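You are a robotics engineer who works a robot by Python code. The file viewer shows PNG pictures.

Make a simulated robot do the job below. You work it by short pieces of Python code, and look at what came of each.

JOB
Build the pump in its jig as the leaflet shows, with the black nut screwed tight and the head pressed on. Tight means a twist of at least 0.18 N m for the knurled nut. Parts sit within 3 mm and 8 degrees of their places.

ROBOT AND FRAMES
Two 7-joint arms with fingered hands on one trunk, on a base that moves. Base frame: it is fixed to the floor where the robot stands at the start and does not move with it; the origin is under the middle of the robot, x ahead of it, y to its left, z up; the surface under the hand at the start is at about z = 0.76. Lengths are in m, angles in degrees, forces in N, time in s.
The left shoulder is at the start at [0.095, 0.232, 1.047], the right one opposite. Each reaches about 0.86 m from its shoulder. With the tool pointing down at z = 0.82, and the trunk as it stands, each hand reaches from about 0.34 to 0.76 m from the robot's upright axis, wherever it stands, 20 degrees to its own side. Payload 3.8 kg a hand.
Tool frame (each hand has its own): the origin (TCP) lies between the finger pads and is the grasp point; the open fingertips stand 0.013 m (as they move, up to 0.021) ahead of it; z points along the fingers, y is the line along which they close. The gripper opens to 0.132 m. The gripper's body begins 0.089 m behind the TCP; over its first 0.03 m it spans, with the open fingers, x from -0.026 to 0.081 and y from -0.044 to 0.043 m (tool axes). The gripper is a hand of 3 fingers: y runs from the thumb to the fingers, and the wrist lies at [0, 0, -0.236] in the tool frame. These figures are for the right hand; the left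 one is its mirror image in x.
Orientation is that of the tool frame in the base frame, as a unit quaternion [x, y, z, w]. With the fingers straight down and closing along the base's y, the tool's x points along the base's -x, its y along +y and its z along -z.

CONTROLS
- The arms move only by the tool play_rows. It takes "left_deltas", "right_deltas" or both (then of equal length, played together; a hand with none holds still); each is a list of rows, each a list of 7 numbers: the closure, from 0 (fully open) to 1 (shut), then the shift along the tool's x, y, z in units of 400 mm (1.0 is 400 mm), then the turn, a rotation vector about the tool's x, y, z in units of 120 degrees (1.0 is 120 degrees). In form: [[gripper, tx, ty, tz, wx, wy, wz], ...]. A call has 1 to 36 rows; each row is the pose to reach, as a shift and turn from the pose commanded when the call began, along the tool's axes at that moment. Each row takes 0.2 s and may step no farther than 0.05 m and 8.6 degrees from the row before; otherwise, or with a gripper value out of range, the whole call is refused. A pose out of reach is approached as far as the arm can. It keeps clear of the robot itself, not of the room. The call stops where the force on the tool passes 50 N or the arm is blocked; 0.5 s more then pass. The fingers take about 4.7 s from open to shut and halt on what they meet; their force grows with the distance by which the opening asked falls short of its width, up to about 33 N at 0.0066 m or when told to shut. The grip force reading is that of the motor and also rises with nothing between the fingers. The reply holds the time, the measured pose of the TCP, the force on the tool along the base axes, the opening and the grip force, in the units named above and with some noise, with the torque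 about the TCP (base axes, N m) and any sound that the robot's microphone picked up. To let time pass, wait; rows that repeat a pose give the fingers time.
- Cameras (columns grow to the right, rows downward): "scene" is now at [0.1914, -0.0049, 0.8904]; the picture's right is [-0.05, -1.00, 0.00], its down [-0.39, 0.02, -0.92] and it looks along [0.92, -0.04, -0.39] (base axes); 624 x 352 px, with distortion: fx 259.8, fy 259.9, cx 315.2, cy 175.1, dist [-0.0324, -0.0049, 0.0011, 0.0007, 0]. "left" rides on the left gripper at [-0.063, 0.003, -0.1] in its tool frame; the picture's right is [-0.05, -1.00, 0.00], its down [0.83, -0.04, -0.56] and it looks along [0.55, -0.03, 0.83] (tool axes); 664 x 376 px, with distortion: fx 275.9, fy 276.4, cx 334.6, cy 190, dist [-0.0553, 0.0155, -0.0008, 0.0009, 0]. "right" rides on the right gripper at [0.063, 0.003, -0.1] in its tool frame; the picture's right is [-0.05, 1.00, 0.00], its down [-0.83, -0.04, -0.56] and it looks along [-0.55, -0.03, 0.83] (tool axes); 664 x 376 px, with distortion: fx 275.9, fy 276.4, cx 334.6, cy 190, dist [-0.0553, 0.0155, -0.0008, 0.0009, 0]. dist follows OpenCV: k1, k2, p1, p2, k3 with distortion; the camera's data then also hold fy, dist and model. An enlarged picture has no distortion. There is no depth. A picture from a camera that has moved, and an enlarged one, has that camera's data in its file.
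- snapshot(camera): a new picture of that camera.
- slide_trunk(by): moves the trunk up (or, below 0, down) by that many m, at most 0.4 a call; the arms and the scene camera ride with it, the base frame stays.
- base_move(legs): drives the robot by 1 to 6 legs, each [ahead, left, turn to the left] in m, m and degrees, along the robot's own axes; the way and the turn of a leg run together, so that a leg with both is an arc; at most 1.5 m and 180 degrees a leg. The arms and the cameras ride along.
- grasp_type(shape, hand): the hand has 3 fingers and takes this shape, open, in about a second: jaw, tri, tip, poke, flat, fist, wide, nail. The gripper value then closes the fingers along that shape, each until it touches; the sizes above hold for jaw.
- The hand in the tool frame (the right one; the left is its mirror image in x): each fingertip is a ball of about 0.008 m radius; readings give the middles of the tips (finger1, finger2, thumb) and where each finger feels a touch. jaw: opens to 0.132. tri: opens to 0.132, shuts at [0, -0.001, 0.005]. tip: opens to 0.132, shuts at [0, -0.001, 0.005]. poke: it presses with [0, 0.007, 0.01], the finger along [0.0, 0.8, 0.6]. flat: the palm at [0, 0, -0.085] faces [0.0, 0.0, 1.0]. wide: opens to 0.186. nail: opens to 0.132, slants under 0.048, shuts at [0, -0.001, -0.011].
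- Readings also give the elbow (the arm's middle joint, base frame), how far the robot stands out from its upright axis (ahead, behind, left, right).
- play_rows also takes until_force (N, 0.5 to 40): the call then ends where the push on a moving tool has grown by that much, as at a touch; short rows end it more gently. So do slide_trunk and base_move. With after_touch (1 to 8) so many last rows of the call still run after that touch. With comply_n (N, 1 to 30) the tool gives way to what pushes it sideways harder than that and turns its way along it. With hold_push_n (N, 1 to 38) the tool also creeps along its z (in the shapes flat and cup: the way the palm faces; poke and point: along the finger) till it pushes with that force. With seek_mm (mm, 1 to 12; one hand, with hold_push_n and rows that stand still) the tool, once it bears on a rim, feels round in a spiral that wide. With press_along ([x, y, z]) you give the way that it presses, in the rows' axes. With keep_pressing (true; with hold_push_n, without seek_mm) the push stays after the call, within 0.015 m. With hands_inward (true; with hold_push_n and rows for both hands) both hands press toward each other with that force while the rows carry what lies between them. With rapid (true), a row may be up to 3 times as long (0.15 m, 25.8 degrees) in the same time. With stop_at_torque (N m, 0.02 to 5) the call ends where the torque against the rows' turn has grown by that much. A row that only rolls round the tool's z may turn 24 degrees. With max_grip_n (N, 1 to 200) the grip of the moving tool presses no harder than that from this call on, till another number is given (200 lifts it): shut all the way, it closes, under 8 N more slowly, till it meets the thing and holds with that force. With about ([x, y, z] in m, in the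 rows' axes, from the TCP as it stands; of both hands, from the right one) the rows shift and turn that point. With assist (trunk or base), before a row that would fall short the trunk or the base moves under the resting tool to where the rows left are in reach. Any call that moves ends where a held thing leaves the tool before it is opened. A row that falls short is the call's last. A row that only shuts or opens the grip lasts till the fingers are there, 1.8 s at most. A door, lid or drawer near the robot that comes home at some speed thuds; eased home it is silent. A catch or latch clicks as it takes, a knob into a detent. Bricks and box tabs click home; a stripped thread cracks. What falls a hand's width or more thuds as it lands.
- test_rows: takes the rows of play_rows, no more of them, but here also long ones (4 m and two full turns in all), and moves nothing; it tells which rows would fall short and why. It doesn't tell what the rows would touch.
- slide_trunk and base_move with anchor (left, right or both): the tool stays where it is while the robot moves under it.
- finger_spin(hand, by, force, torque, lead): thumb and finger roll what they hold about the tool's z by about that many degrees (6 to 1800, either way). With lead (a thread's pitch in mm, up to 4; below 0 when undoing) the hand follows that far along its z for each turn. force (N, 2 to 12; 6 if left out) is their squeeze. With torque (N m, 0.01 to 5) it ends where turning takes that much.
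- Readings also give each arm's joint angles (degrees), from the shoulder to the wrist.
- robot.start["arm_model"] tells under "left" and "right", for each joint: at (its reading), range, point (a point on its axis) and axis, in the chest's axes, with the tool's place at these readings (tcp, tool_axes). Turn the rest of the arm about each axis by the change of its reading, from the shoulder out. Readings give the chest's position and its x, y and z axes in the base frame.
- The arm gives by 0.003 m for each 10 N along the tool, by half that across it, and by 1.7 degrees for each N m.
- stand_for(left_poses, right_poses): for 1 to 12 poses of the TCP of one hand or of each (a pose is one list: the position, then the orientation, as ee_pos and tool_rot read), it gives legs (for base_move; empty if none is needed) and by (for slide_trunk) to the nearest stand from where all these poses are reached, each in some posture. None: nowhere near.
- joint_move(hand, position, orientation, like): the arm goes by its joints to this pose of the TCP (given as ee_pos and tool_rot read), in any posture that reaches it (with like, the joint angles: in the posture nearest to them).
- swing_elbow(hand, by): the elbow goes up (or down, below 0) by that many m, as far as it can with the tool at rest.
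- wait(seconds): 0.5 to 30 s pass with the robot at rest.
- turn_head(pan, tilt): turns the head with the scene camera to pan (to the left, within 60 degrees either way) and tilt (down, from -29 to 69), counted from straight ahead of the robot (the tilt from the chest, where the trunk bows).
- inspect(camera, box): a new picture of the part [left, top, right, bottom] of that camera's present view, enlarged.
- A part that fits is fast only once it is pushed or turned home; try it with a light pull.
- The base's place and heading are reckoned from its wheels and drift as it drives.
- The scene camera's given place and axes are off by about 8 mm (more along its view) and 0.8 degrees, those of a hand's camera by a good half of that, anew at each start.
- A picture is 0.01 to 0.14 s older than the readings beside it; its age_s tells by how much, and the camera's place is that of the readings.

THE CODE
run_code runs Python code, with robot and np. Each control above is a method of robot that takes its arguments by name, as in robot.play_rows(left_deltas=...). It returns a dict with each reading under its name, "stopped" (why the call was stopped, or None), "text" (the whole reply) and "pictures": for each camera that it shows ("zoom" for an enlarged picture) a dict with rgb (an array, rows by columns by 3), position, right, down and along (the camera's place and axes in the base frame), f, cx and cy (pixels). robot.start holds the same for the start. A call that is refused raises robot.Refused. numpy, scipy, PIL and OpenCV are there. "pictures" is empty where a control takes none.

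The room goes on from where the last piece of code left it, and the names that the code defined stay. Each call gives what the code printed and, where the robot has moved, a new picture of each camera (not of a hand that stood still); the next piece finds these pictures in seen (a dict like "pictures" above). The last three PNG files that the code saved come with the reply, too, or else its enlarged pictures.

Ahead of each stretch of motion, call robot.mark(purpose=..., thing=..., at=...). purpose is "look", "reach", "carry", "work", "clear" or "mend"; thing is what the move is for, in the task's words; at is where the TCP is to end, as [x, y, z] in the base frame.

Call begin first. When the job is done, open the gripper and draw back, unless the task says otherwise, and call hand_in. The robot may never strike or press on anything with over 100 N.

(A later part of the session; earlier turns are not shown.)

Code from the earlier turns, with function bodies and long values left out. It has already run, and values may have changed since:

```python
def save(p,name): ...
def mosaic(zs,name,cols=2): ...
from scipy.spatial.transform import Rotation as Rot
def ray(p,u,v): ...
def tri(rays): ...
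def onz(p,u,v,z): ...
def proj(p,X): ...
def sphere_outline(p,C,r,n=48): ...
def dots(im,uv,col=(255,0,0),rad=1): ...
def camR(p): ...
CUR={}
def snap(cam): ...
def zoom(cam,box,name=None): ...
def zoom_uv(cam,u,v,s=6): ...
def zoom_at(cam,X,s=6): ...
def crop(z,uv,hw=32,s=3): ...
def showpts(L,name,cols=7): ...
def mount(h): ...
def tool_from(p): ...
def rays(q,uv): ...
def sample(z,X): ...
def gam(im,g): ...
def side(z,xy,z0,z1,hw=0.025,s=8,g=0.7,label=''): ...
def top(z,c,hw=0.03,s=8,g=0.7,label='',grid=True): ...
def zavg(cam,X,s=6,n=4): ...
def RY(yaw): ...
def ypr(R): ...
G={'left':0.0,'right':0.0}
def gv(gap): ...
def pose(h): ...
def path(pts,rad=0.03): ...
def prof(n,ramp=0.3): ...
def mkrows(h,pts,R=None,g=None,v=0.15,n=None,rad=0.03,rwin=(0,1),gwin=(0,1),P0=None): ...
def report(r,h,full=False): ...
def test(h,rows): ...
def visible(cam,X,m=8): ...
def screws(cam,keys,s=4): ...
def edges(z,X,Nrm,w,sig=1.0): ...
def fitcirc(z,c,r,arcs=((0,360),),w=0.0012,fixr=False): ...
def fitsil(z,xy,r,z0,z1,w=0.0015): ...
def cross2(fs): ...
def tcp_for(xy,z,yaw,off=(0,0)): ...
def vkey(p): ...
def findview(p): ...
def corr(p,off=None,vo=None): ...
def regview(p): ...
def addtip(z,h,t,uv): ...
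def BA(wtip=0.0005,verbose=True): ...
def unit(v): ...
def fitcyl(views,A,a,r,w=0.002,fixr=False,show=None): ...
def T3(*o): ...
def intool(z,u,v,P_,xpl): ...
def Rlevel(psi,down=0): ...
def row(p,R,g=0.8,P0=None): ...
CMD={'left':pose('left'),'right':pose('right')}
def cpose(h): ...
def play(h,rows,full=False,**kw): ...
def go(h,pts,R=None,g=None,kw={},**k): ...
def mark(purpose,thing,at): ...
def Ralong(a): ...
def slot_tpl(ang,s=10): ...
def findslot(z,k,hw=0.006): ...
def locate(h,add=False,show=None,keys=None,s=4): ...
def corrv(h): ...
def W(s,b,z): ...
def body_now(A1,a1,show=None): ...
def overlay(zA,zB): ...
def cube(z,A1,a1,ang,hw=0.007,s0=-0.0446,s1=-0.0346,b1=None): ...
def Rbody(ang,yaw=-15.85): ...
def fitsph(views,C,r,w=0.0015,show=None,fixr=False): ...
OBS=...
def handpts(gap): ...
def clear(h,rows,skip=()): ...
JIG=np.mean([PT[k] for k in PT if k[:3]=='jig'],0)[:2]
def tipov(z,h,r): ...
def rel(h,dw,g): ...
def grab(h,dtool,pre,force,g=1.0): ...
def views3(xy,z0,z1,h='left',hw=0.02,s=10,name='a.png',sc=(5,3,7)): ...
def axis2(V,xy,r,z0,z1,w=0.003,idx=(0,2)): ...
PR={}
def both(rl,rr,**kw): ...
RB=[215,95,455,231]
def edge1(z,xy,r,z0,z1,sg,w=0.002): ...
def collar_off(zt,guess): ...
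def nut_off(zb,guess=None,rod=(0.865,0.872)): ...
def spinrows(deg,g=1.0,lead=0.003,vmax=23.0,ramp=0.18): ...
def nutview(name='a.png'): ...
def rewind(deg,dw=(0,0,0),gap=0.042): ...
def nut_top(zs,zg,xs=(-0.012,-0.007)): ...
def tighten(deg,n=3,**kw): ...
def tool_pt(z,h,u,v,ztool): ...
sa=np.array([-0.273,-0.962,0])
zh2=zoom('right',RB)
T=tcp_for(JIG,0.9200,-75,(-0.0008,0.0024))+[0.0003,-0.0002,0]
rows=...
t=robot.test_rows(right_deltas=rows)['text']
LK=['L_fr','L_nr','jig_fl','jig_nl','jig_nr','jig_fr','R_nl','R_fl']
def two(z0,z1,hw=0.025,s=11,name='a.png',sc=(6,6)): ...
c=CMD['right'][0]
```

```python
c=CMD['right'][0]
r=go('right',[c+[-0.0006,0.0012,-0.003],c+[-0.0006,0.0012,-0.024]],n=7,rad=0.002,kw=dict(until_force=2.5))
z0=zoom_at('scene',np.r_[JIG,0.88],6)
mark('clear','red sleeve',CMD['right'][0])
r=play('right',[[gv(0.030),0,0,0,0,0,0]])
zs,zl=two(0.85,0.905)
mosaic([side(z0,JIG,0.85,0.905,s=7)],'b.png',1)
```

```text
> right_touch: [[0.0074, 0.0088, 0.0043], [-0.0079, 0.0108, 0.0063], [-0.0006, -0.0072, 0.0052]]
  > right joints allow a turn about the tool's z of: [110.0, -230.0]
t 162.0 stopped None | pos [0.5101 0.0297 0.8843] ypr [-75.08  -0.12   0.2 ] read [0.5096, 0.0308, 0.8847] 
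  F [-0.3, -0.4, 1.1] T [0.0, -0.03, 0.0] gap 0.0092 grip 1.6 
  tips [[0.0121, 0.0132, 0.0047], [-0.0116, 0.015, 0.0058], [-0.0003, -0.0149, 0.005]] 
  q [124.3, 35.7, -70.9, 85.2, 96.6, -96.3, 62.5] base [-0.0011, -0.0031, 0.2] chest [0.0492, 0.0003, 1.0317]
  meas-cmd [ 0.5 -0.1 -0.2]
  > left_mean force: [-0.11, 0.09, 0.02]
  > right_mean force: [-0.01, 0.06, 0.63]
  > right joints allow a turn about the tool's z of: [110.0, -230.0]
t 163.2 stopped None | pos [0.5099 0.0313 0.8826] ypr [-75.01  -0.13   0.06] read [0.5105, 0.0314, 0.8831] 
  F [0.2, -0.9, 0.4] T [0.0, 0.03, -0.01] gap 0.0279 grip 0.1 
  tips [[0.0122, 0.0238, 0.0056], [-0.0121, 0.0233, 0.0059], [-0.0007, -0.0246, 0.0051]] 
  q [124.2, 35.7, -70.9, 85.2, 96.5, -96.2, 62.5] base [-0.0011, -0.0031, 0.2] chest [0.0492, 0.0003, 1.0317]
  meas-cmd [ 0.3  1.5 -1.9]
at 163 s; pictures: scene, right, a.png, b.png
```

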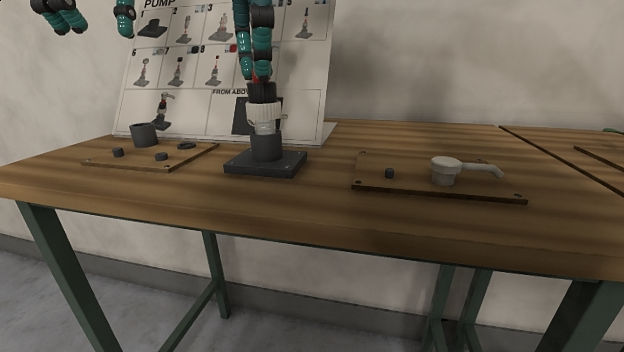

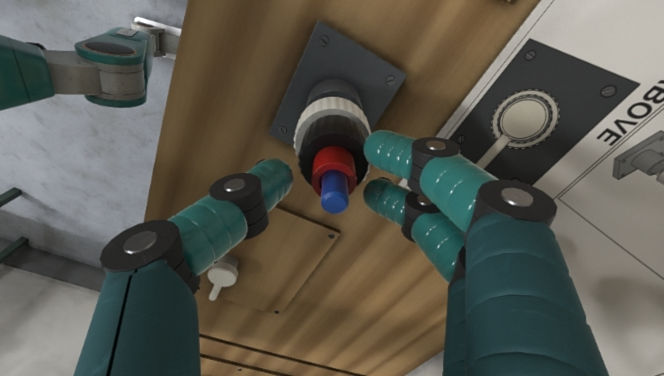

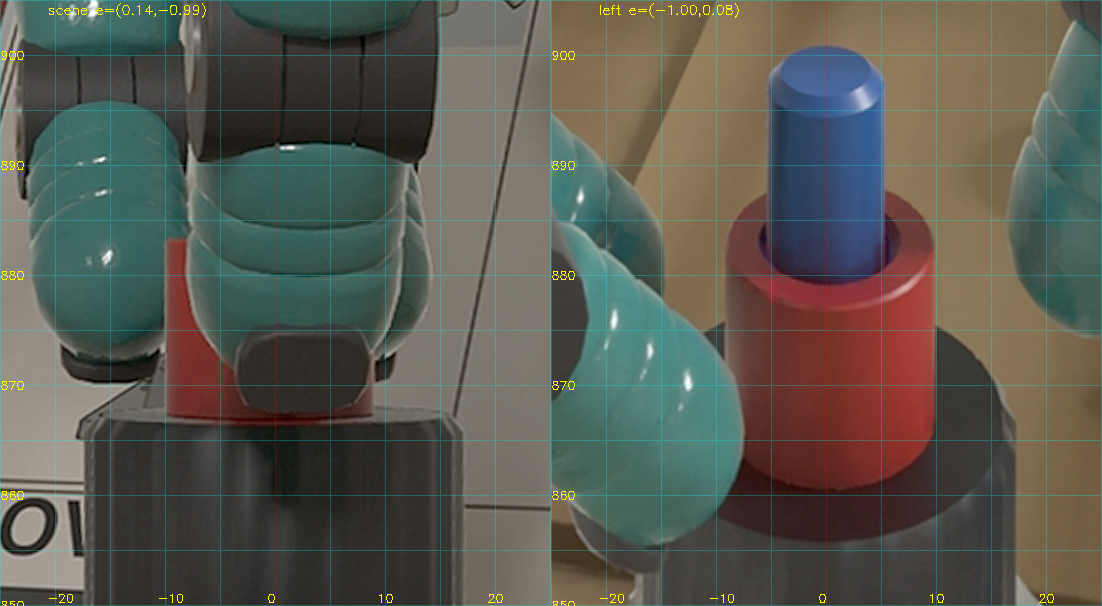

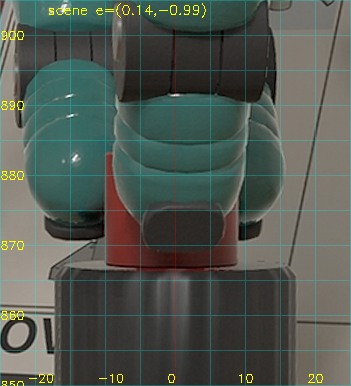

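```python
OBS['red']=(JIG,0.0095,0.883)
T=tcp_for(PR['head'],0.7908,-80,(0,0.0012))+[0,-0.0008,0]; c=CMD['right'][0]
rows=mkrows('right',[[c[0],c[1],0.938],[T[0],T[1],0.89],T],RY(-80),gv(0.042),n=17,rad=[0.022,0.06],rwin=(0.1,0.8),gwin=(0.0,0.4),P0=CMD['right'])
t=robot.test_rows(right_deltas=rows)['text']; print(len(rows),t)
if clear('right',rows)>0.0015 and t.startswith('every'):
    mark('reach','pump head',T)
    r=play('right',rows); LR7=locate('right'); p,R=cpose('right')
    zh=zoom('right',RB); zs=zoom_at('scene',np.r_[PR['head'],0.79],5); zl=zoom_at('left',np.r_[PR['head'],0.787],10)
    cc=fitcirc(zh,np.r_[PR['head'],0.7893],0.01514,arcs=((-75,10),(-190,-135))); print(p,cc,'in tool',R.T@(cc[0]-p)*1000)
    mosaic([tipov(zs,'right',r),tipov(zh,'right',r),side(zl,PR['head'],0.76,0.805,hw=0.04),tipov(zl,'right',r)],'a.png')
```

```text
17 every row is in reach
right fingertips at the last pose, as now bent (base frame): [[0.454, -0.152, 0.784], [0.458, -0.176, 0.784], [0.41, -0.172, 0.785]]
clearance {'pump': (7, 0), 'rod': (10, 0), 'collar': (27, 0), 'red': (6, 0), 'head': (6, 15), 'spout0': (15, 15), 'spout1': (18, 15), 'spout2': (24, 16), 'spout3': (32, 16), 'peg': (27, 16), 'spout4': (37, 16)}
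  > right joints allow a turn about the tool's z of: [100.0, -240.0]
t 167.1 stopped None | pos [ 0.4326 -0.1679  0.7903] ypr [-80.17   0.08  -0.16] read [0.4331, -0.1686, 0.7901] 
  F [0.5, -0.8, -1.2] T [-0.01, 0.03, -0.01] gap 0.0416 grip 0.2 
  tips [[0.0122, 0.0292, 0.0052], [-0.0119, 0.0293, 0.0052], [0.0002, -0.0297, 0.0044]] 
  q [104.1, 71.2, -70.0, 124.0, 90.2, -86.8, 67.1] base [-0.0011, -0.0031, 0.2] chest [0.0493, 0.0003, 1.0312]
  meas-cmd [ 0.1  1.3 -0.5]
locate right ['R_fl', 'R_fr', 'R_nr'] d [-0.31 -1.52 -1.58] [ 0.05  0.16 -0.06] max res 0.7
[ 0.4323 -0.1694  0.7887] (array([ 0.4336, -0.1688,  0.7893]), 0.01523, 0.01) in tool [ 0.3921  1.3949 -0.6192]
at 167 s; pictures: scene, right, a.png
```

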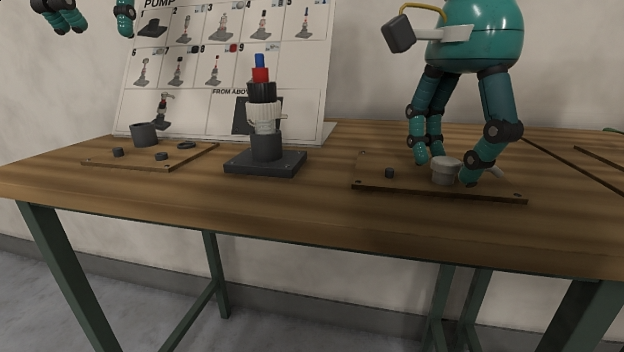

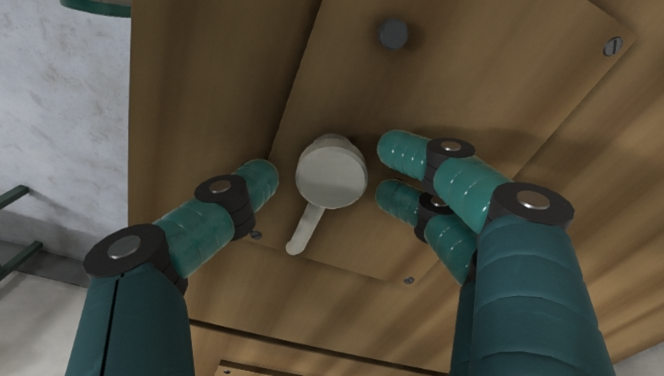

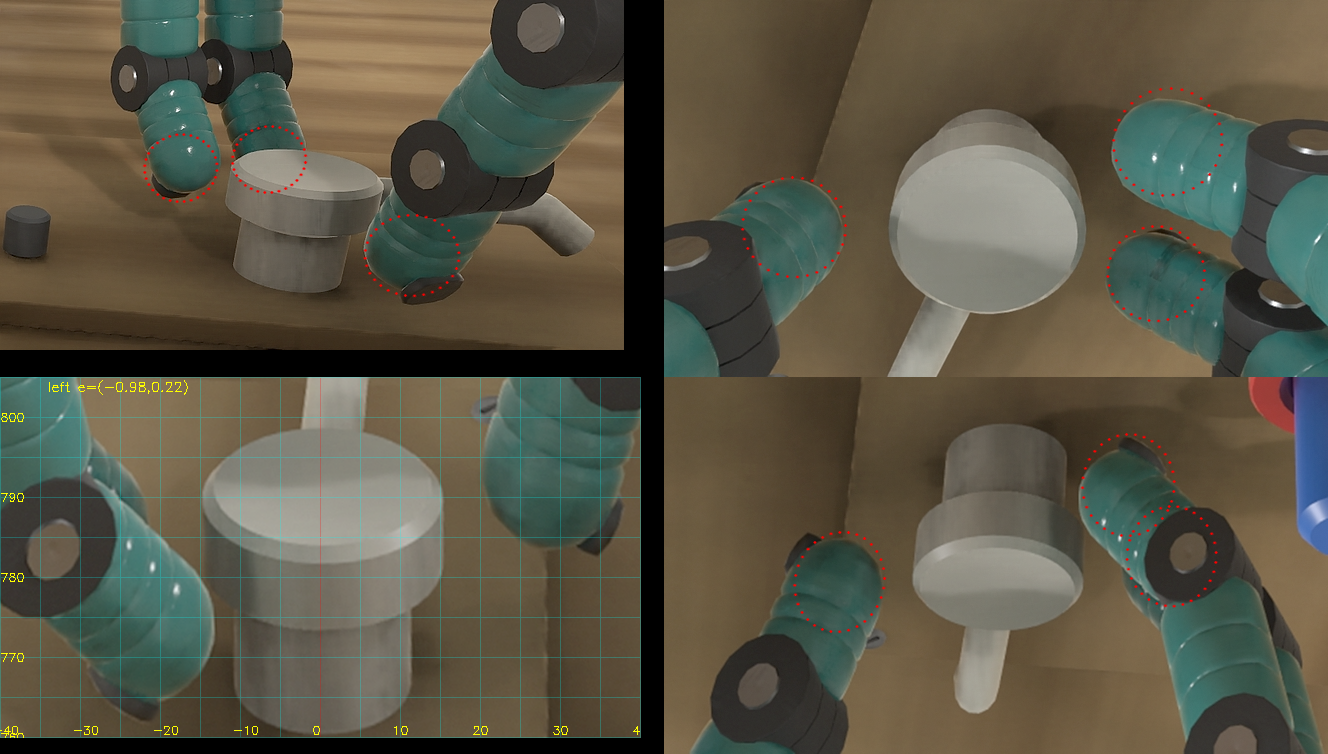

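```python
r=play('right',[[1.,0,0,0,0,0,0]]*2,max_grip_n=3.5)
zh1=zoom('right',RB)
mark('carry','pump head',np.r_[JIG,0.906])
r=go('right',[CMD['right'][0]+[0,0,0.010]],n=4)
zh2=zoom('right',RB); zs=zoom_at('scene',np.r_[PR['head'],0.79],5); zl=zoom_at('left',np.r_[PR['head'],0.79],10)
mosaic([side(zs,PR['head'],0.765,0.81,hw=0.035,s=8),side(zl,PR['head'],0.765,0.81,hw=0.035,s=8),overlay(zh,zh1),overlay(zh1,zh2)],'a.png')
```

```text
> left_mean force: [0.1, 0.13, 0.01]
  > right_mean force: [-0.13, -0.09, 0.28]
  > right_touch: [[0.008, 0.0152, 0.005], [-0.0067, 0.0153, 0.0059], [0.0009, -0.012, 0.0041]]
  > right joints allow a turn about the tool's z of: [100.0, -240.0]
t 168.6 stopped None | pos [ 0.4326 -0.1678  0.7904] ypr [-80.17   0.1   -0.15] read [0.433, -0.1685, 0.7902] 
  F [-1.3, -0.5, -0.8] T [0.03, 0.01, -0.02] gap 0.0234 grip 3.8 
  tips [[0.0121, 0.0211, 0.0043], [-0.0114, 0.0204, 0.0056], [0.0004, -0.0185, 0.005]] 
  q [104.1, 71.2, -70.0, 124.0, 90.3, -86.8, 67.1] base [-0.0011, -0.0031, 0.2] chest [0.0493, 0.0003, 1.0312]
  meas-cmd [ 0.   1.4 -0.4]
  > right_touch: [[0.0084, 0.0152, 0.0054], [-0.0071, 0.015, 0.0049], [0.0009, -0.0118, 0.0043]]
  > right joints allow a turn about the tool's z of: [100.0, -240.0]
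t 169.7 stopped None | pos [ 0.4332 -0.1661  0.7995] ypr [-80.16  -0.02  -0.03] read [0.4336, -0.1689, 0.799] 
  F [-0.5, 0.6, -0.8] T [-0.01, -0.02, 0.02] gap 0.023 grip 3.9 
  tips [[0.0116, 0.0203, 0.0052], [-0.0114, 0.0204, 0.0056], [-0.0008, -0.0191, 0.0045]] 
  q [105.1, 71.2, -69.2, 123.9, 91.5, -87.7, 67.1] base [-0.0011, -0.0031, 0.2] chest [0.0494, 0.0003, 1.0312]
  meas-cmd [ 0.6  3.1 -1.3]
at 170 s; pictures: scene, right, a.png
```

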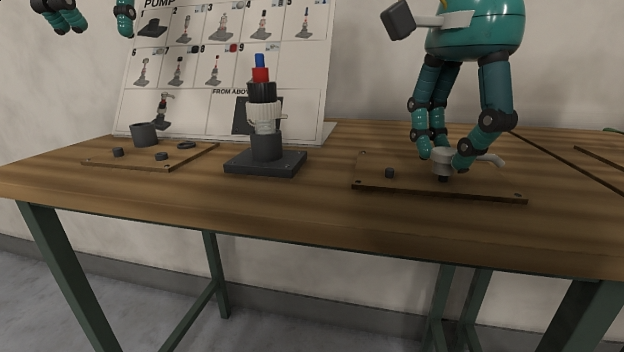

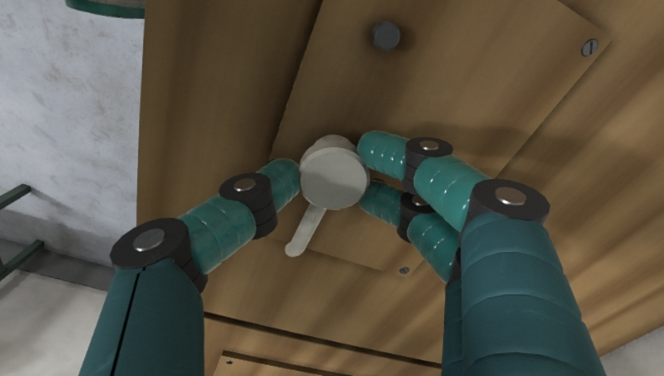

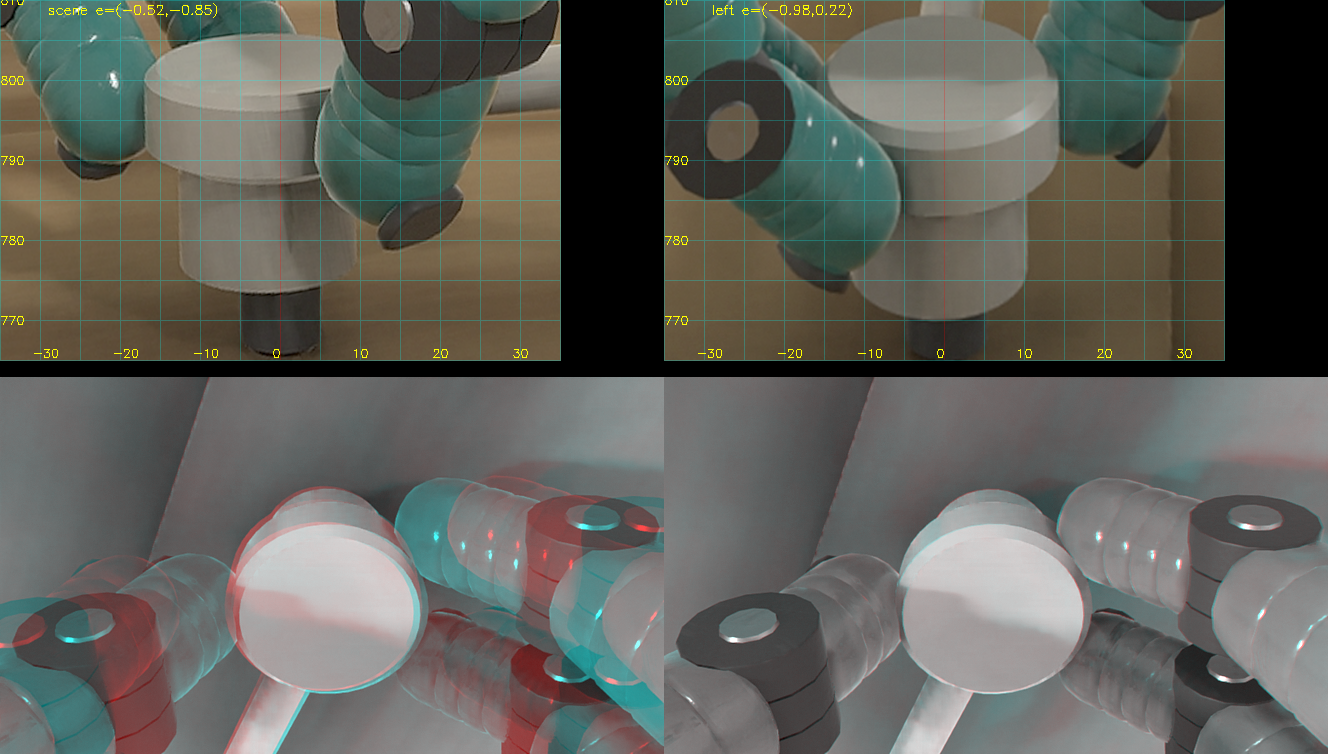

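```python
T=tcp_for(JIG,0.9255,-80,(-0.0003,0.0023))+[0.0002,-0.0012,0]; c=CMD['right'][0]
rows=mkrows('right',[[c[0],c[1],0.942],[T[0],T[1],0.940],T],RY(-80),n=17,rad=[0.08,0.025],P0=CMD['right'])
t=robot.test_rows(right_deltas=rows)['text']; print(t)
if t.startswith('every'):
    r=play('right',rows); locate('left',keys=LK,s=6)
    zs,zl=two(0.875,0.935,s=10,sc=(5,5))
    zh3=zoom('right',RB); mosaic([overlay(zh2,zh3)],'b.png',1)
```

```text
every row is in reach
right fingertips at the last pose, as now bent (base frame): [[0.529, 0.045, 0.92], [0.533, 0.022, 0.92], [0.492, 0.027, 0.921]]
  > right_touch: [[0.0082, 0.0158, 0.0053], [-0.0072, 0.0148, 0.0044], [0.0017, -0.012, 0.0042]]
  > right joints allow a turn about the tool's z of: [110.0, -240.0]
t 173.4 stopped None | pos [0.5098 0.0286 0.9247] ypr [-80.06   0.05  -0.16] read [0.5111, 0.0293, 0.9248] 
  F [-0.4, -0.9, 0.7] T [0.01, -0.03, -0.02] gap 0.0229 grip 3.8 
  tips [[0.0116, 0.0203, 0.0052], [-0.0114, 0.0204, 0.0056], [-0.0008, -0.0191, 0.0045]] 
  q [128.6, 36.0, -69.6, 82.5, 100.1, -99.8, 66.3] base [-0.0011, -0.0031, 0.2] chest [0.0491, -0.0005, 1.0307]
  meas-cmd [-0.7 -0.4 -0.8]
locate left ['L_fr', 'L_nr', 'jig_fl', 'jig_nl', 'jig_nr', 'R_nl', 'R_fl'] d [-0.97  1.52  0.04] [-0.06 -0.07 -0.06] max res 1.6
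at 173 s; pictures: scene, right, a.png, b.png
```

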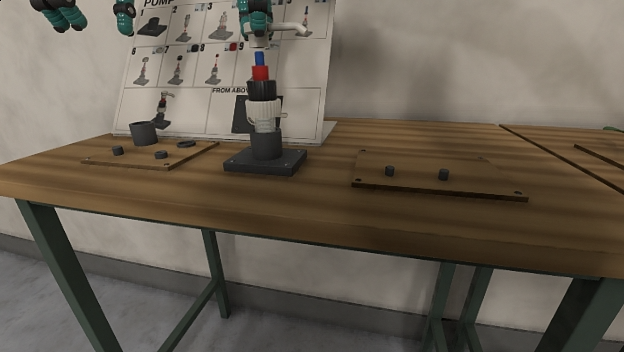

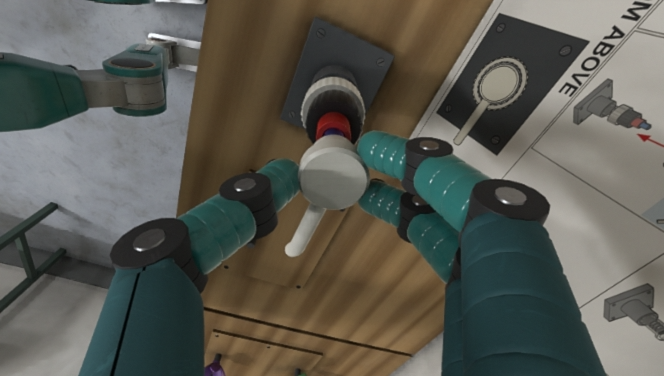

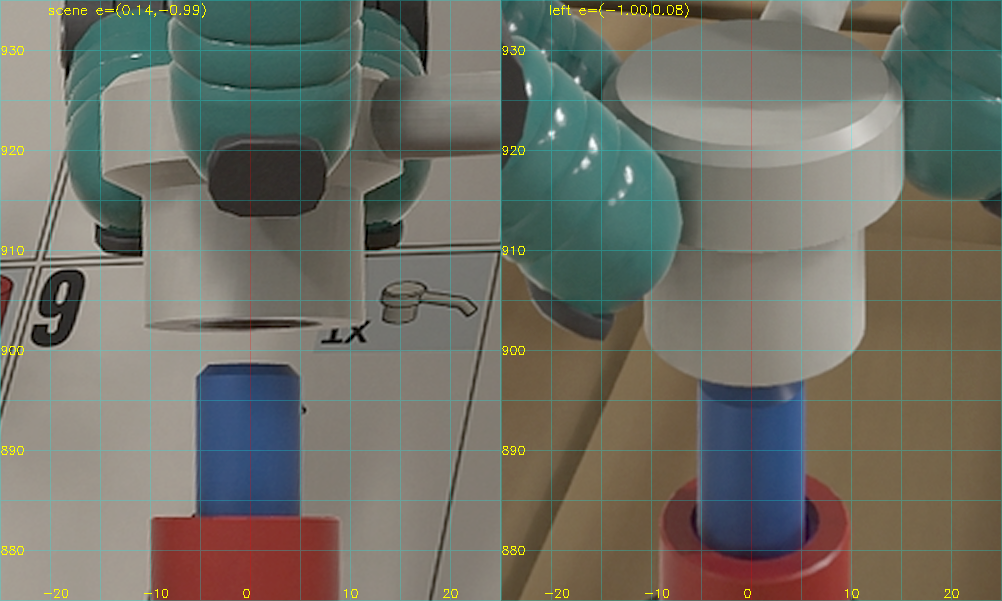

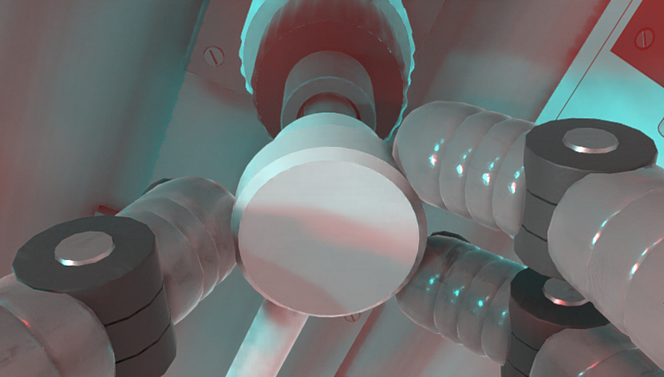

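```python
def spout(zc,show=None,h='right'):
    X=np.r_[JIG,zc]+0.032*sa; vs=[(zoom_at(h,X,3 if h=='right' else 6),-0.008,0.008),(zoom_at('scene',X,6),-0.012,0.008)]
    A_,a_,r_=fitcyl(vs,X,sa,0.00405,w=0.003,fixr=True,show=show); yaw=np.degrees(np.arctan2(a_[1],a_[0])); print('spout yaw',yaw,'pitch',np.degrees(np.arcsin(a_[2]))); return yaw,a_
yw,a_=spout(0.9225)
print(fitsil(zs,JIG,0.011,0.904,0.915),fitsil(zl,JIG,0.011,0.903,0.906))
Rc=Rot.from_euler('z',np.clip(-105.85-yw,-3,3),degrees=True).as_matrix()@Rot.from_euler('x',0.8,degrees=True).as_matrix()@CMD['right'][1]
c=CMD['right'][0]; d=np.array([0.0003,0.0003,0])
r=go('right',[c+d+[0,0,-0.001],c+d+[0,0,-0.010]],Rc,n=7,rad=0.001,rwin=(0,0.3),kw=dict(until_force=2.2))
zs,zl=two(0.87,0.93,s=10,sc=(5,5))
```

```text
cyl [ 0.5031 -0.0002  0.9225] [-0.2868 -0.958   0.0031] r 0.00405 med res 0.022
spout yaw -106.6694516254452 pitch 0.17919652827557392
(array([0.5127, 0.03  ]), 0.01106, -1.61, array([ 0.1361, -0.9907])) (array([0.5123, 0.0304]), 0.01108, -0.22, array([-0.9967,  0.081 ]))
  > right_touch: [[0.0084, 0.0147, 0.0051], [-0.0068, 0.015, 0.0055], [0.0005, -0.0121, 0.0037]]
  > right joints allow a turn about the tool's z of: [110.0, -230.0]
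t 175.2 stopped None | pos [0.5113 0.0303 0.9161] ypr [-79.21   0.06   0.88] read [0.512, 0.0296, 0.9162] 
  F [-0.1, 0.6, 2.2] T [-0.01, -0.01, -0.03] gap 0.023 grip 3.8 
  tips [[0.0116, 0.0203, 0.0052], [-0.0114, 0.0204, 0.0056], [-0.0008, -0.0191, 0.0045]] 
  q [127.4, 36.4, -69.4, 83.6, 99.4, -98.5, 65.8] base [-0.0011, -0.0031, 0.2] chest [0.049, -0.0005, 1.0307]
  meas-cmd [0.5 1.  0.6]
at 175 s; pictures: scene, right, a.png
```

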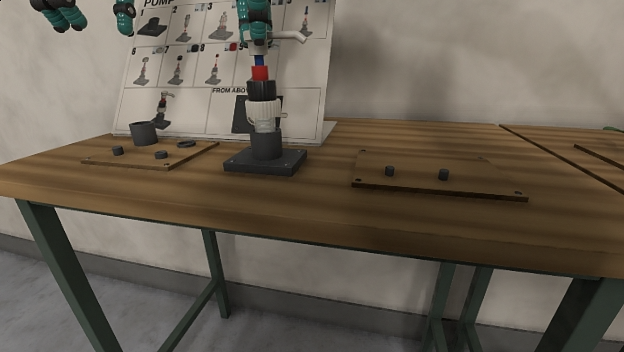

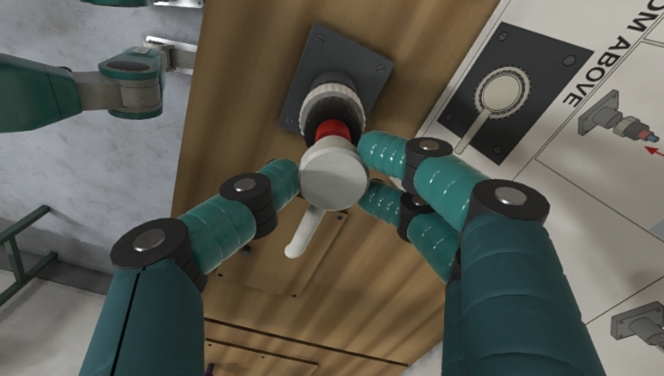

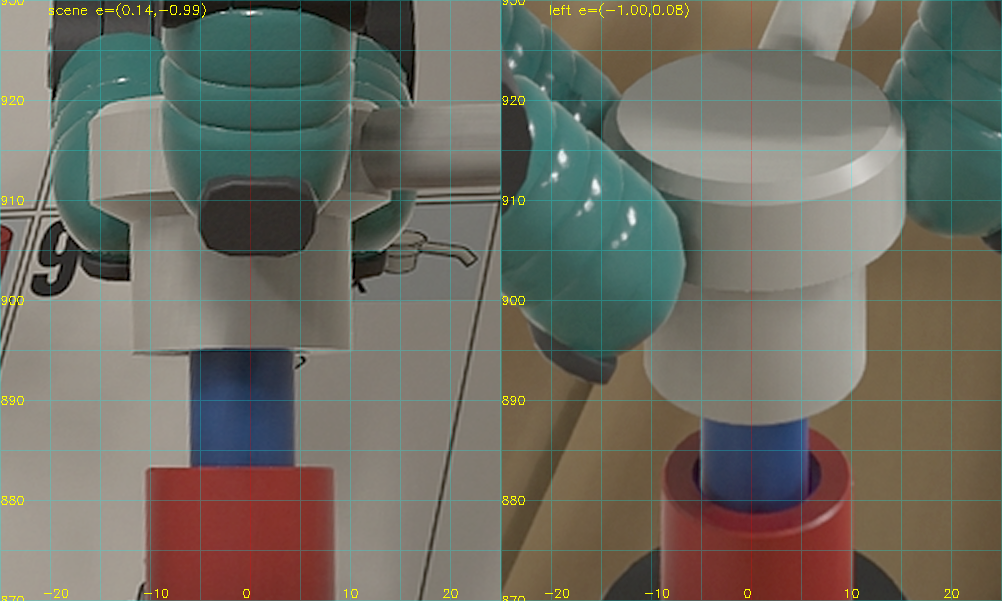

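```python
sp0=zoom_at('scene',np.r_[JIG,0.818],10)
mark('work','pump head',np.r_[JIG,0.904])
Rc=Rot.from_euler('x',0.9,degrees=True).as_matrix()@CMD['right'][1]; c=CMD['right'][0]
r=play('right',[[1.,0,0,0,0,0,0]],max_grip_n=14)
r=go('right',[c+[0.0003,-0.0006,-0.001],c+[0.0003,-0.0008,-0.009]],Rc,n=8,rad=0.001,rwin=(0,0.3),kw=dict(until_force=10))
zs,zl=two(0.87,0.93,s=10,sc=(5,5)); sp1=zoom_at('scene',np.r_[JIG,0.818],10)
mosaic([side(z,JIG,0.803,0.83,hw=0.016,s=16,g=1) for z in (sp0,sp1)],'b.png')
```

```text
> left_mean force: [-0.15, 0.34, 0.12]
  > right_mean force: [0.0, -0.31, 1.83]
  > right_touch: [[0.0094, 0.0149, 0.0046], [-0.0083, 0.0155, 0.0054], [0.0002, -0.0117, 0.0042]]
  > right joints allow a turn about the tool's z of: [110.0, -230.0]
t 175.9 stopped None | pos [0.5114 0.0301 0.9157] ypr [-79.25   0.09   0.86] read [0.5121, 0.0294, 0.9158] 
  F [0.3, 0.2, 1.0] T [0.02, 0.0, 0.02] gap 0.0226 grip 13.9 
  tips [[0.0123, 0.0184, 0.0053], [-0.0124, 0.0193, 0.0058], [0.0, -0.0192, 0.0043]] 
  q [127.4, 36.5, -69.4, 83.6, 99.4, -98.5, 65.8] base [-0.0011, -0.0031, 0.2] chest [0.0491, -0.0005, 1.0307]
  meas-cmd [0.6 0.7 0.2]
  > right_touch: [[0.0089, 0.0152, 0.004], [-0.0079, 0.0151, 0.0051], [0.0012, -0.0118, 0.0043]]
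  > right joints allow a turn about the tool's z of: [110.0, -230.0]
t 177.6 stopped None | pos [0.5105 0.0311 0.9114] ypr [-79.24  -0.29   1.76] read [0.5115, 0.0303, 0.9105] 
  F [-0.1, -0.6, 9.1] T [0.0, -0.02, -0.01] gap 0.023 grip 13.0 
  tips [[0.0115, 0.0199, 0.0045], [-0.0124, 0.0193, 0.0058], [0.0002, -0.0177, 0.0039]] 
  q [126.4, 37.0, -69.1, 84.6, 98.7, -97.3, 65.9] base [-0.0011, -0.0031, 0.2] chest [0.0486, -0.0006, 1.0308]
  meas-cmd [-0.6  2.5  4.9]
at 178 s; pictures: scene, right, a.png, b.png
```

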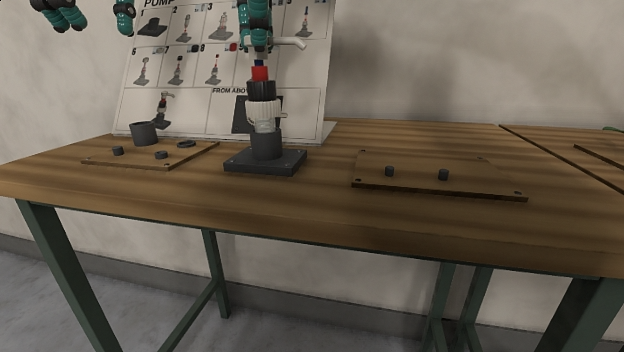

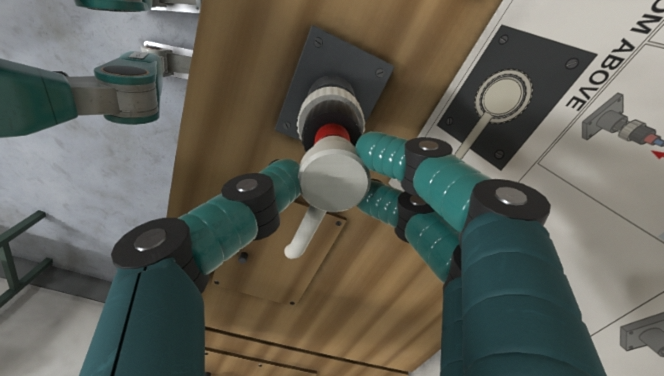

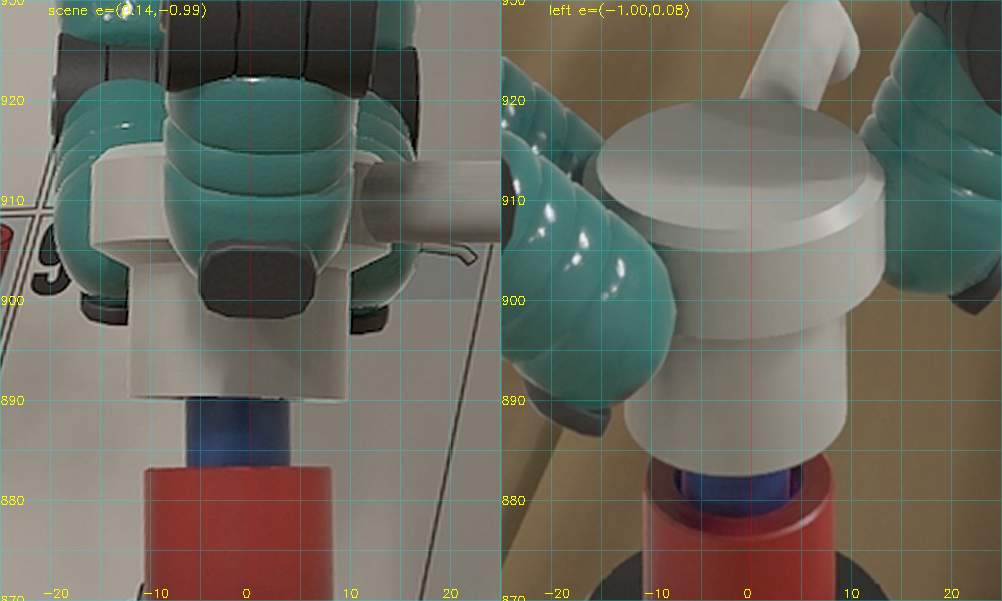

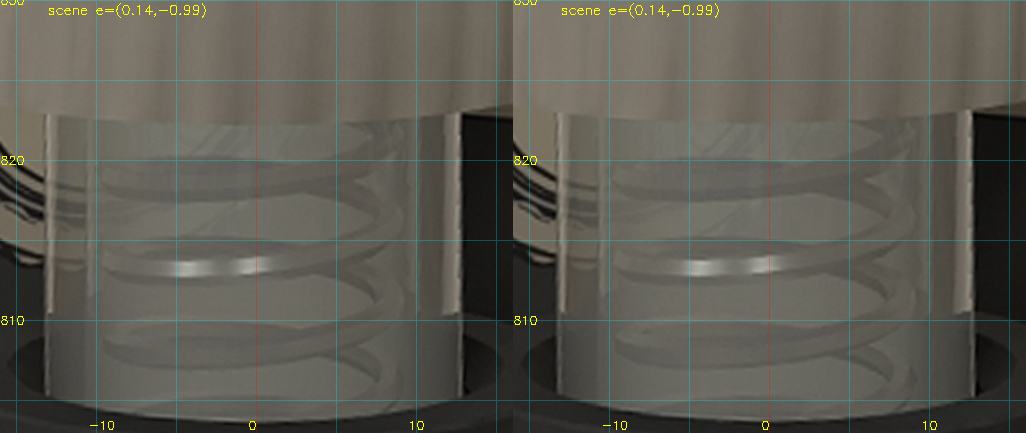

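```python
r=play('right',[rel('right',[0,0,0.002],1),rel('right',[0,0,0.004],1),rel('right',[0,0,0.004],gv(0.037))])
T=tcp_for(JIG,0.9335,-80,(0,0.0022))+[0,-0.0008,0]
rows=mkrows('right',[T],RY(-80),n=5,P0=CMD['right']); rows.append([gv(0.003)]+rows[-1][1:])
r=play('right',rows); locate('right'); p,R=cpose('right'); print('head in tool',R.T@(np.r_[JIG,0.9135]-p)*1000)
zs,zl=two(0.875,0.94,s=9,sc=(4.5,4.5),hw=0.028)
```

```text
> right joints allow a turn about the tool's z of: [110.0, -230.0]
t 179.2 stopped None | pos [0.5124 0.0304 0.9105] ypr [-79.32  -0.14   1.6 ] read [0.5126, 0.0303, 0.9096] 
  F [0.8, 0.7, -0.6] T [-0.01, 0.03, -0.04] gap 0.0375 grip 0.2 
  tips [[0.0121, 0.0261, 0.004], [-0.0117, 0.0263, 0.0045], [0.0001, -0.0265, 0.0035]] 
  q [126.4, 36.9, -69.2, 84.3, 98.8, -97.5, 65.8] base [-0.0011, -0.0031, 0.2] chest [0.0492, -0.0005, 1.0307]
  meas-cmd [1.3 1.9 0. ]
  > right joints allow a turn about the tool's z of: [110.0, -230.0]
t 182.6 stopped None | pos [0.5102 0.0306 0.9334] ypr [-80.16  -0.01   0.3 ] read [0.5115, 0.0303, 0.932] 
  F [0.5, 0.1, -0.2] T [0.03, -0.02, -0.03] gap 0.0031 grip 0.1 
  tips [[0.0124, 0.0086, 0.0036], [-0.0117, 0.0078, 0.0037], [0.0003, -0.0069, 0.0029]] 
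  q [129.0, 36.0, -68.5, 82.0, 100.2, -100.7, 66.3] base [-0.0011, -0.0031, 0.2] chest [0.0492, -0.0005, 1.0307]
  meas-cmd [-0.2  1.4 -0.1]
locate right ['R_fr', 'R_nl', 'jig_fl', 'jig_nl', 'jig_nr'] d [ 0.29 -1.16 -1.13] [-0.12  0.   -0.  ] max res 1.1
head in tool [ 0.5034  2.222  18.7566]
at 183 s; pictures: scene, right, a.png
```

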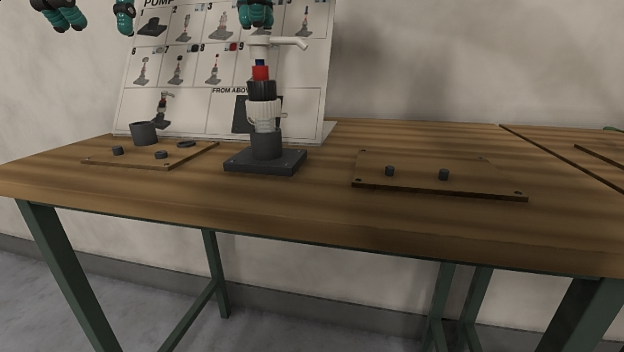

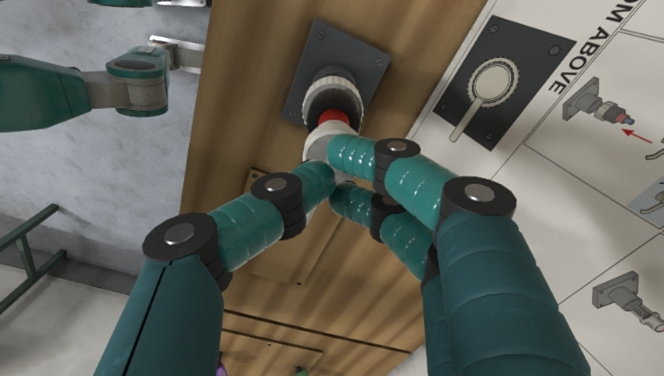

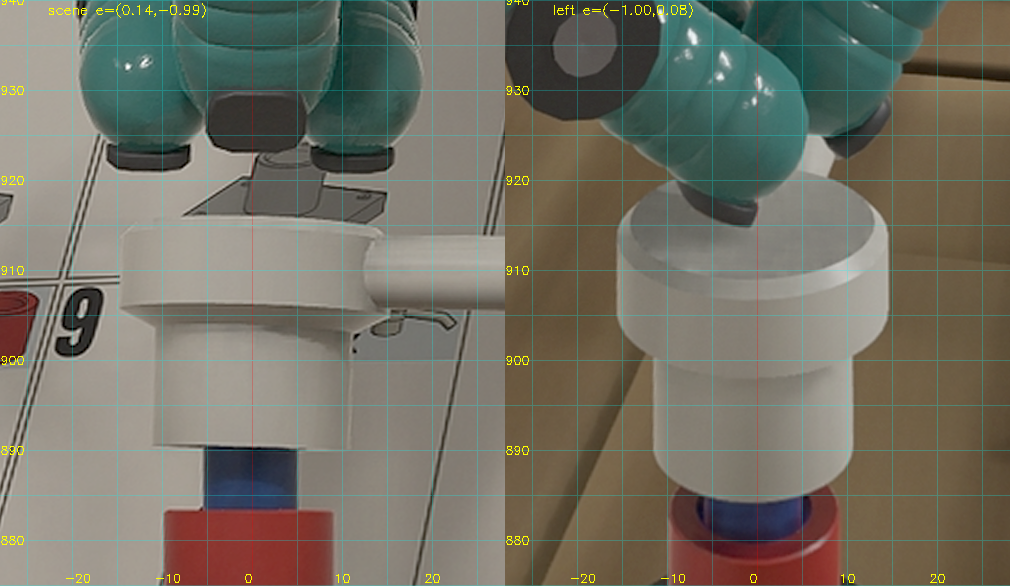

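```python
zs_=np.cumsum([2,3,2.5]+[1.7]*11)/1000
r=play('right',[rel('right',[0,0,-z_],G['right']) for z_ in zs_],until_force=22)
zs,zl=two(0.865,0.93,s=9,sc=(4.5,4.5),hw=0.028)
```

```text
> right_touch: [[0.0115, 0.0097, 0.0156], [-0.0082, 0.009, 0.0152], -]
  > right joints allow a turn about the tool's z of: [110.0, -240.0]
  > heard: snap
  > stopped in row 14 (right hand): the force on the tool changed by as much as was asked; the commanded pose now lies on the row's line, as far along as the tool got
t 185.9 stopped stopped in row 14 (right hand): the force on the tool changed by as much as was asked; the commanded pose now lies on the row's line, as far along as the tool got | pos [0.5114 0.0287 0.9222] ypr [-80.3   -0.35   0.25] read [0.512, 0.0308, 0.9216] 
  F [-0.4, 0.2, 4.1] T [-0.04, -0.06, 0.01] gap 0.0022 grip 0.0 
  tips [[0.0105, 0.0107, 0.0063], [-0.0116, 0.0105, 0.0057], [0.0006, -0.0103, 0.0038]] 
  q [127.7, 36.0, -69.3, 82.9, 99.2, -99.3, 66.6] base [-0.0011, -0.0031, 0.2] chest [0.0485, -0.0004, 1.0332]
  meas-cmd [0. 0. 0.]
at 186 s; pictures: scene, right, a.png
```

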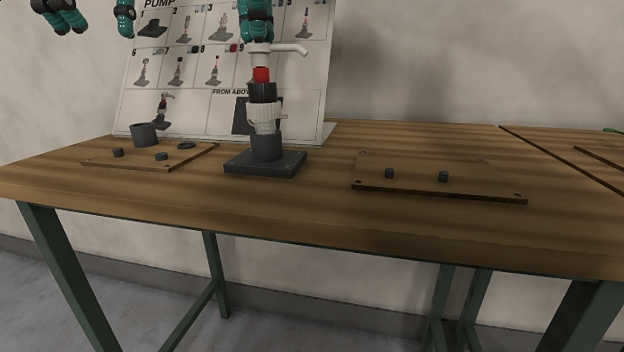

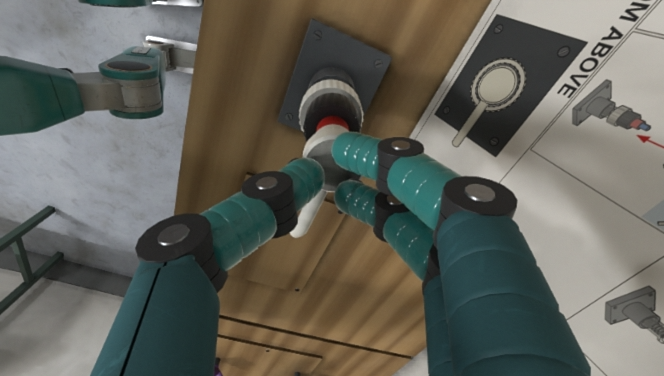

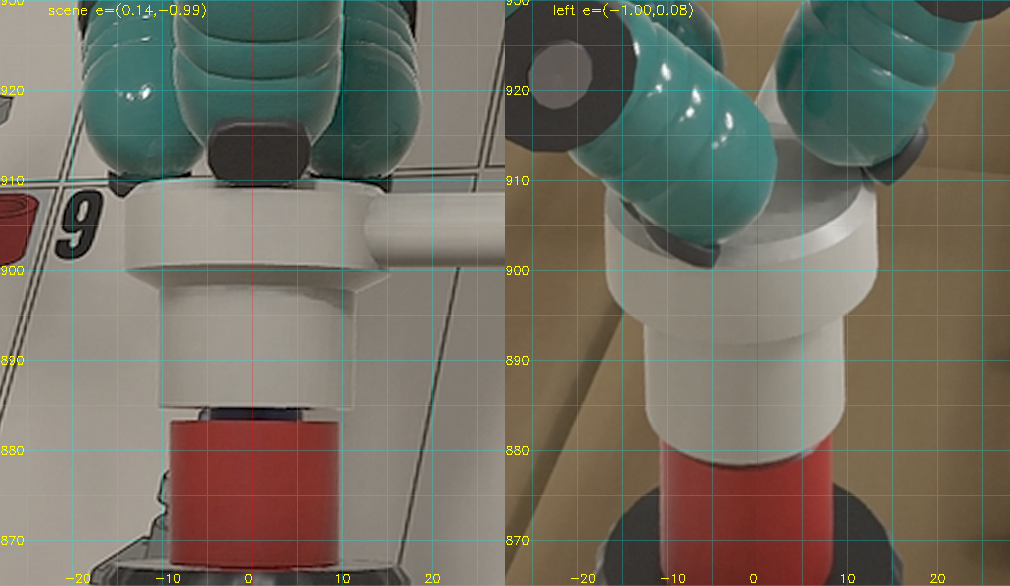

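```python
mark('work','pump head (light pull)',np.r_[JIG,0.927])
T=tcp_for(JIG,0.9088,-80,(0,0.0015))+[0,-0.0006,0]
up=rel('right',[0,0,0.005],G['right'])
r=play('right',[up,[gv(0.042)]+up[1:]])
CMD['right']=(tool_from(CUR['right'])[0]-np.array([0,0.001,0]),CMD['right'][1])
r=go('right',[T],RY(-80),n=4)
locate('right'); locate('left',keys=LK,s=6); p,R=cpose('right'); print('cap middle in tool',R.T@(np.r_[JIG,0.903]-p)*1000)
zs,zl=two(0.865,0.93,s=8,sc=(4.5,4.5),hw=0.035)
spout(0.9042)
```

```text
> right joints allow a turn about the tool's z of: [110.0, -230.0]
t 187.2 stopped None | pos [0.5111 0.0305 0.9251] ypr [-80.15  -0.13   0.16] read [0.5111, 0.0294, 0.925] 
  F [0.9, -0.2, -0.2] T [-0.01, 0.0, 0.0] gap 0.0418 grip 0.0 
  tips [[0.0117, 0.0288, 0.0048], [-0.0125, 0.0288, 0.0043], [0.0003, -0.0301, 0.004]] 
  q [128.0, 36.0, -69.0, 82.7, 99.5, -99.8, 66.5] base [-0.0011, -0.0031, 0.2] chest [0.049, -0.0004, 1.0333]
  meas-cmd [-0.2  1.8 -2. ]
  > right joints allow a turn about the tool's z of: [110.0, -230.0]
t 188.3 stopped None | pos [0.5099 0.0296 0.9081] ypr [-79.67   0.43  -0.3 ] read [0.5118, 0.0296, 0.9083] 
  F [1.0, 0.4, -0.2] T [0.02, -0.01, 0.0] gap 0.0423 grip 0.1 
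  tips [[0.0117, 0.0288, 0.0048], [-0.0125, 0.0288, 0.0043], [0.0003, -0.0301, 0.004]] 
  q [126.5, 35.5, -69.7, 83.1, 98.6, -99.0, 66.3] base [-0.0011, -0.0031, 0.2] chest [0.049, -0.0005, 1.0333]
  meas-cmd [-1.3  0.1 -0.7]
locate right ['R_fl', 'R_fr', 'R_nr', 'jig_fl', 'jig_nl', 'jig_nr'] d [ 0.32 -0.3  -0.54] [-0.12 -0.06 -0.04] max res 1.1
locate left ['L_fr', 'L_nr', 'jig_fl', 'jig_nl', 'jig_nr', 'R_nl', 'R_fl'] d [-1.5   1.53 -0.46] [-0.01 -0.06 -0.05] max res 0.9
cap middle in tool [0.633  2.5945 4.5068]
cyl [ 0.5038 -0.0004  0.9042] [-0.2839 -0.9588 -0.0137] r 0.00405 med res 0.04
spout yaw -106.49220295036804 pitch -0.7841845709783252
at 188 s; pictures: scene, right, a.png
```

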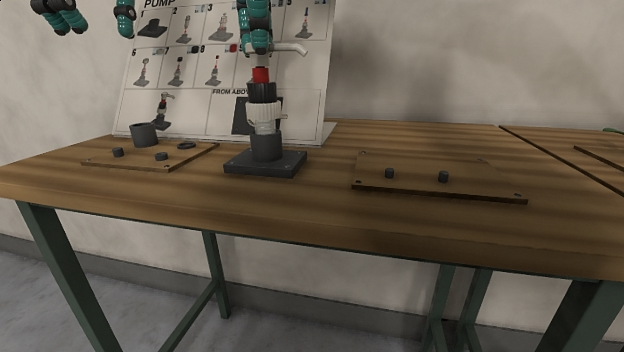

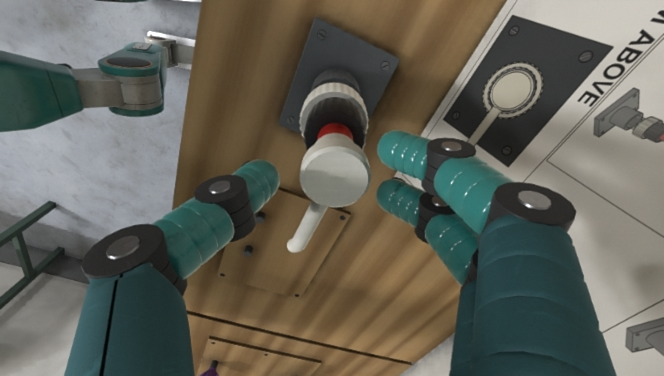

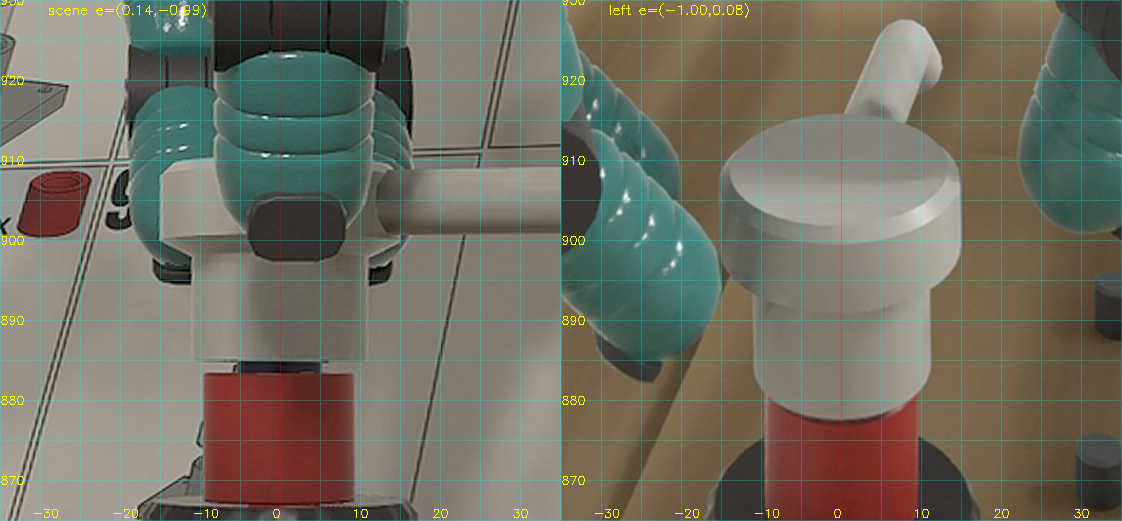

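```python
r=grab('right',(0.3,0.9,0),0.038,5)
c0=CMD['right'][0].copy()
r=go('right',[c0+[0,0,0.0185]],n=8,kw=dict(until_force=3))
zs,zl=two(0.80,0.94,s=5,sc=(2.4,2.8),hw=0.04)
```

```text
> left_mean force: [0.0, -0.28, 0.36]
  > right_mean force: [-0.25, 0.33, 0.33]
  > right_touch: [[0.0083, 0.0138, 0.0051], [-0.0079, 0.015, 0.0046], [0.001, -0.0126, 0.0035]]
  > right joints allow a turn about the tool's z of: [110.0, -230.0]
t 190.5 stopped None | pos [0.5095 0.0301 0.9105] ypr [-79.72   0.39  -0.41] read [0.5111, 0.0327, 0.9084] 
  F [0.7, 0.9, 0.5] T [-0.01, -0.03, -0.01] gap 0.0226 grip 4.2 
  tips [[0.0121, 0.0204, 0.0053], [-0.0124, 0.0205, 0.0053], [0.0001, -0.0201, 0.004]] 
  q [126.5, 35.4, -69.7, 82.9, 98.6, -99.0, 66.3] base [-0.0011, -0.0031, 0.2] chest [0.049, -0.0004, 1.0333]
  meas-cmd [-2.5  0.2  1.7]
  > right_touch: [[0.0076, 0.0129, 0.0047], [-0.0086, 0.0154, 0.005], [0.0009, -0.0132, 0.004]]
  > right joints allow a turn about the tool's z of: [110.0, -230.0]
t 192.3 stopped None | pos [0.512  0.0309 0.9277] ypr [-79.77   0.42  -0.35] read [0.5118, 0.0317, 0.9269] 
  F [-0.5, 0.2, -0.9] T [0.0, 0.01, 0.0] gap 0.0228 grip 4.8 
  tips [[0.0121, 0.0204, 0.0053], [-0.0122, 0.0203, 0.0051], [0.0001, -0.0201, 0.004]] 
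  q [128.1, 35.3, -68.7, 81.4, 99.6, -100.8, 65.7] base [-0.0011, -0.0031, 0.2] chest [0.049, -0.0004, 1.0333]
  meas-cmd [0.  1.  0.4]
at 192 s; pictures: scene, right, a.png
```

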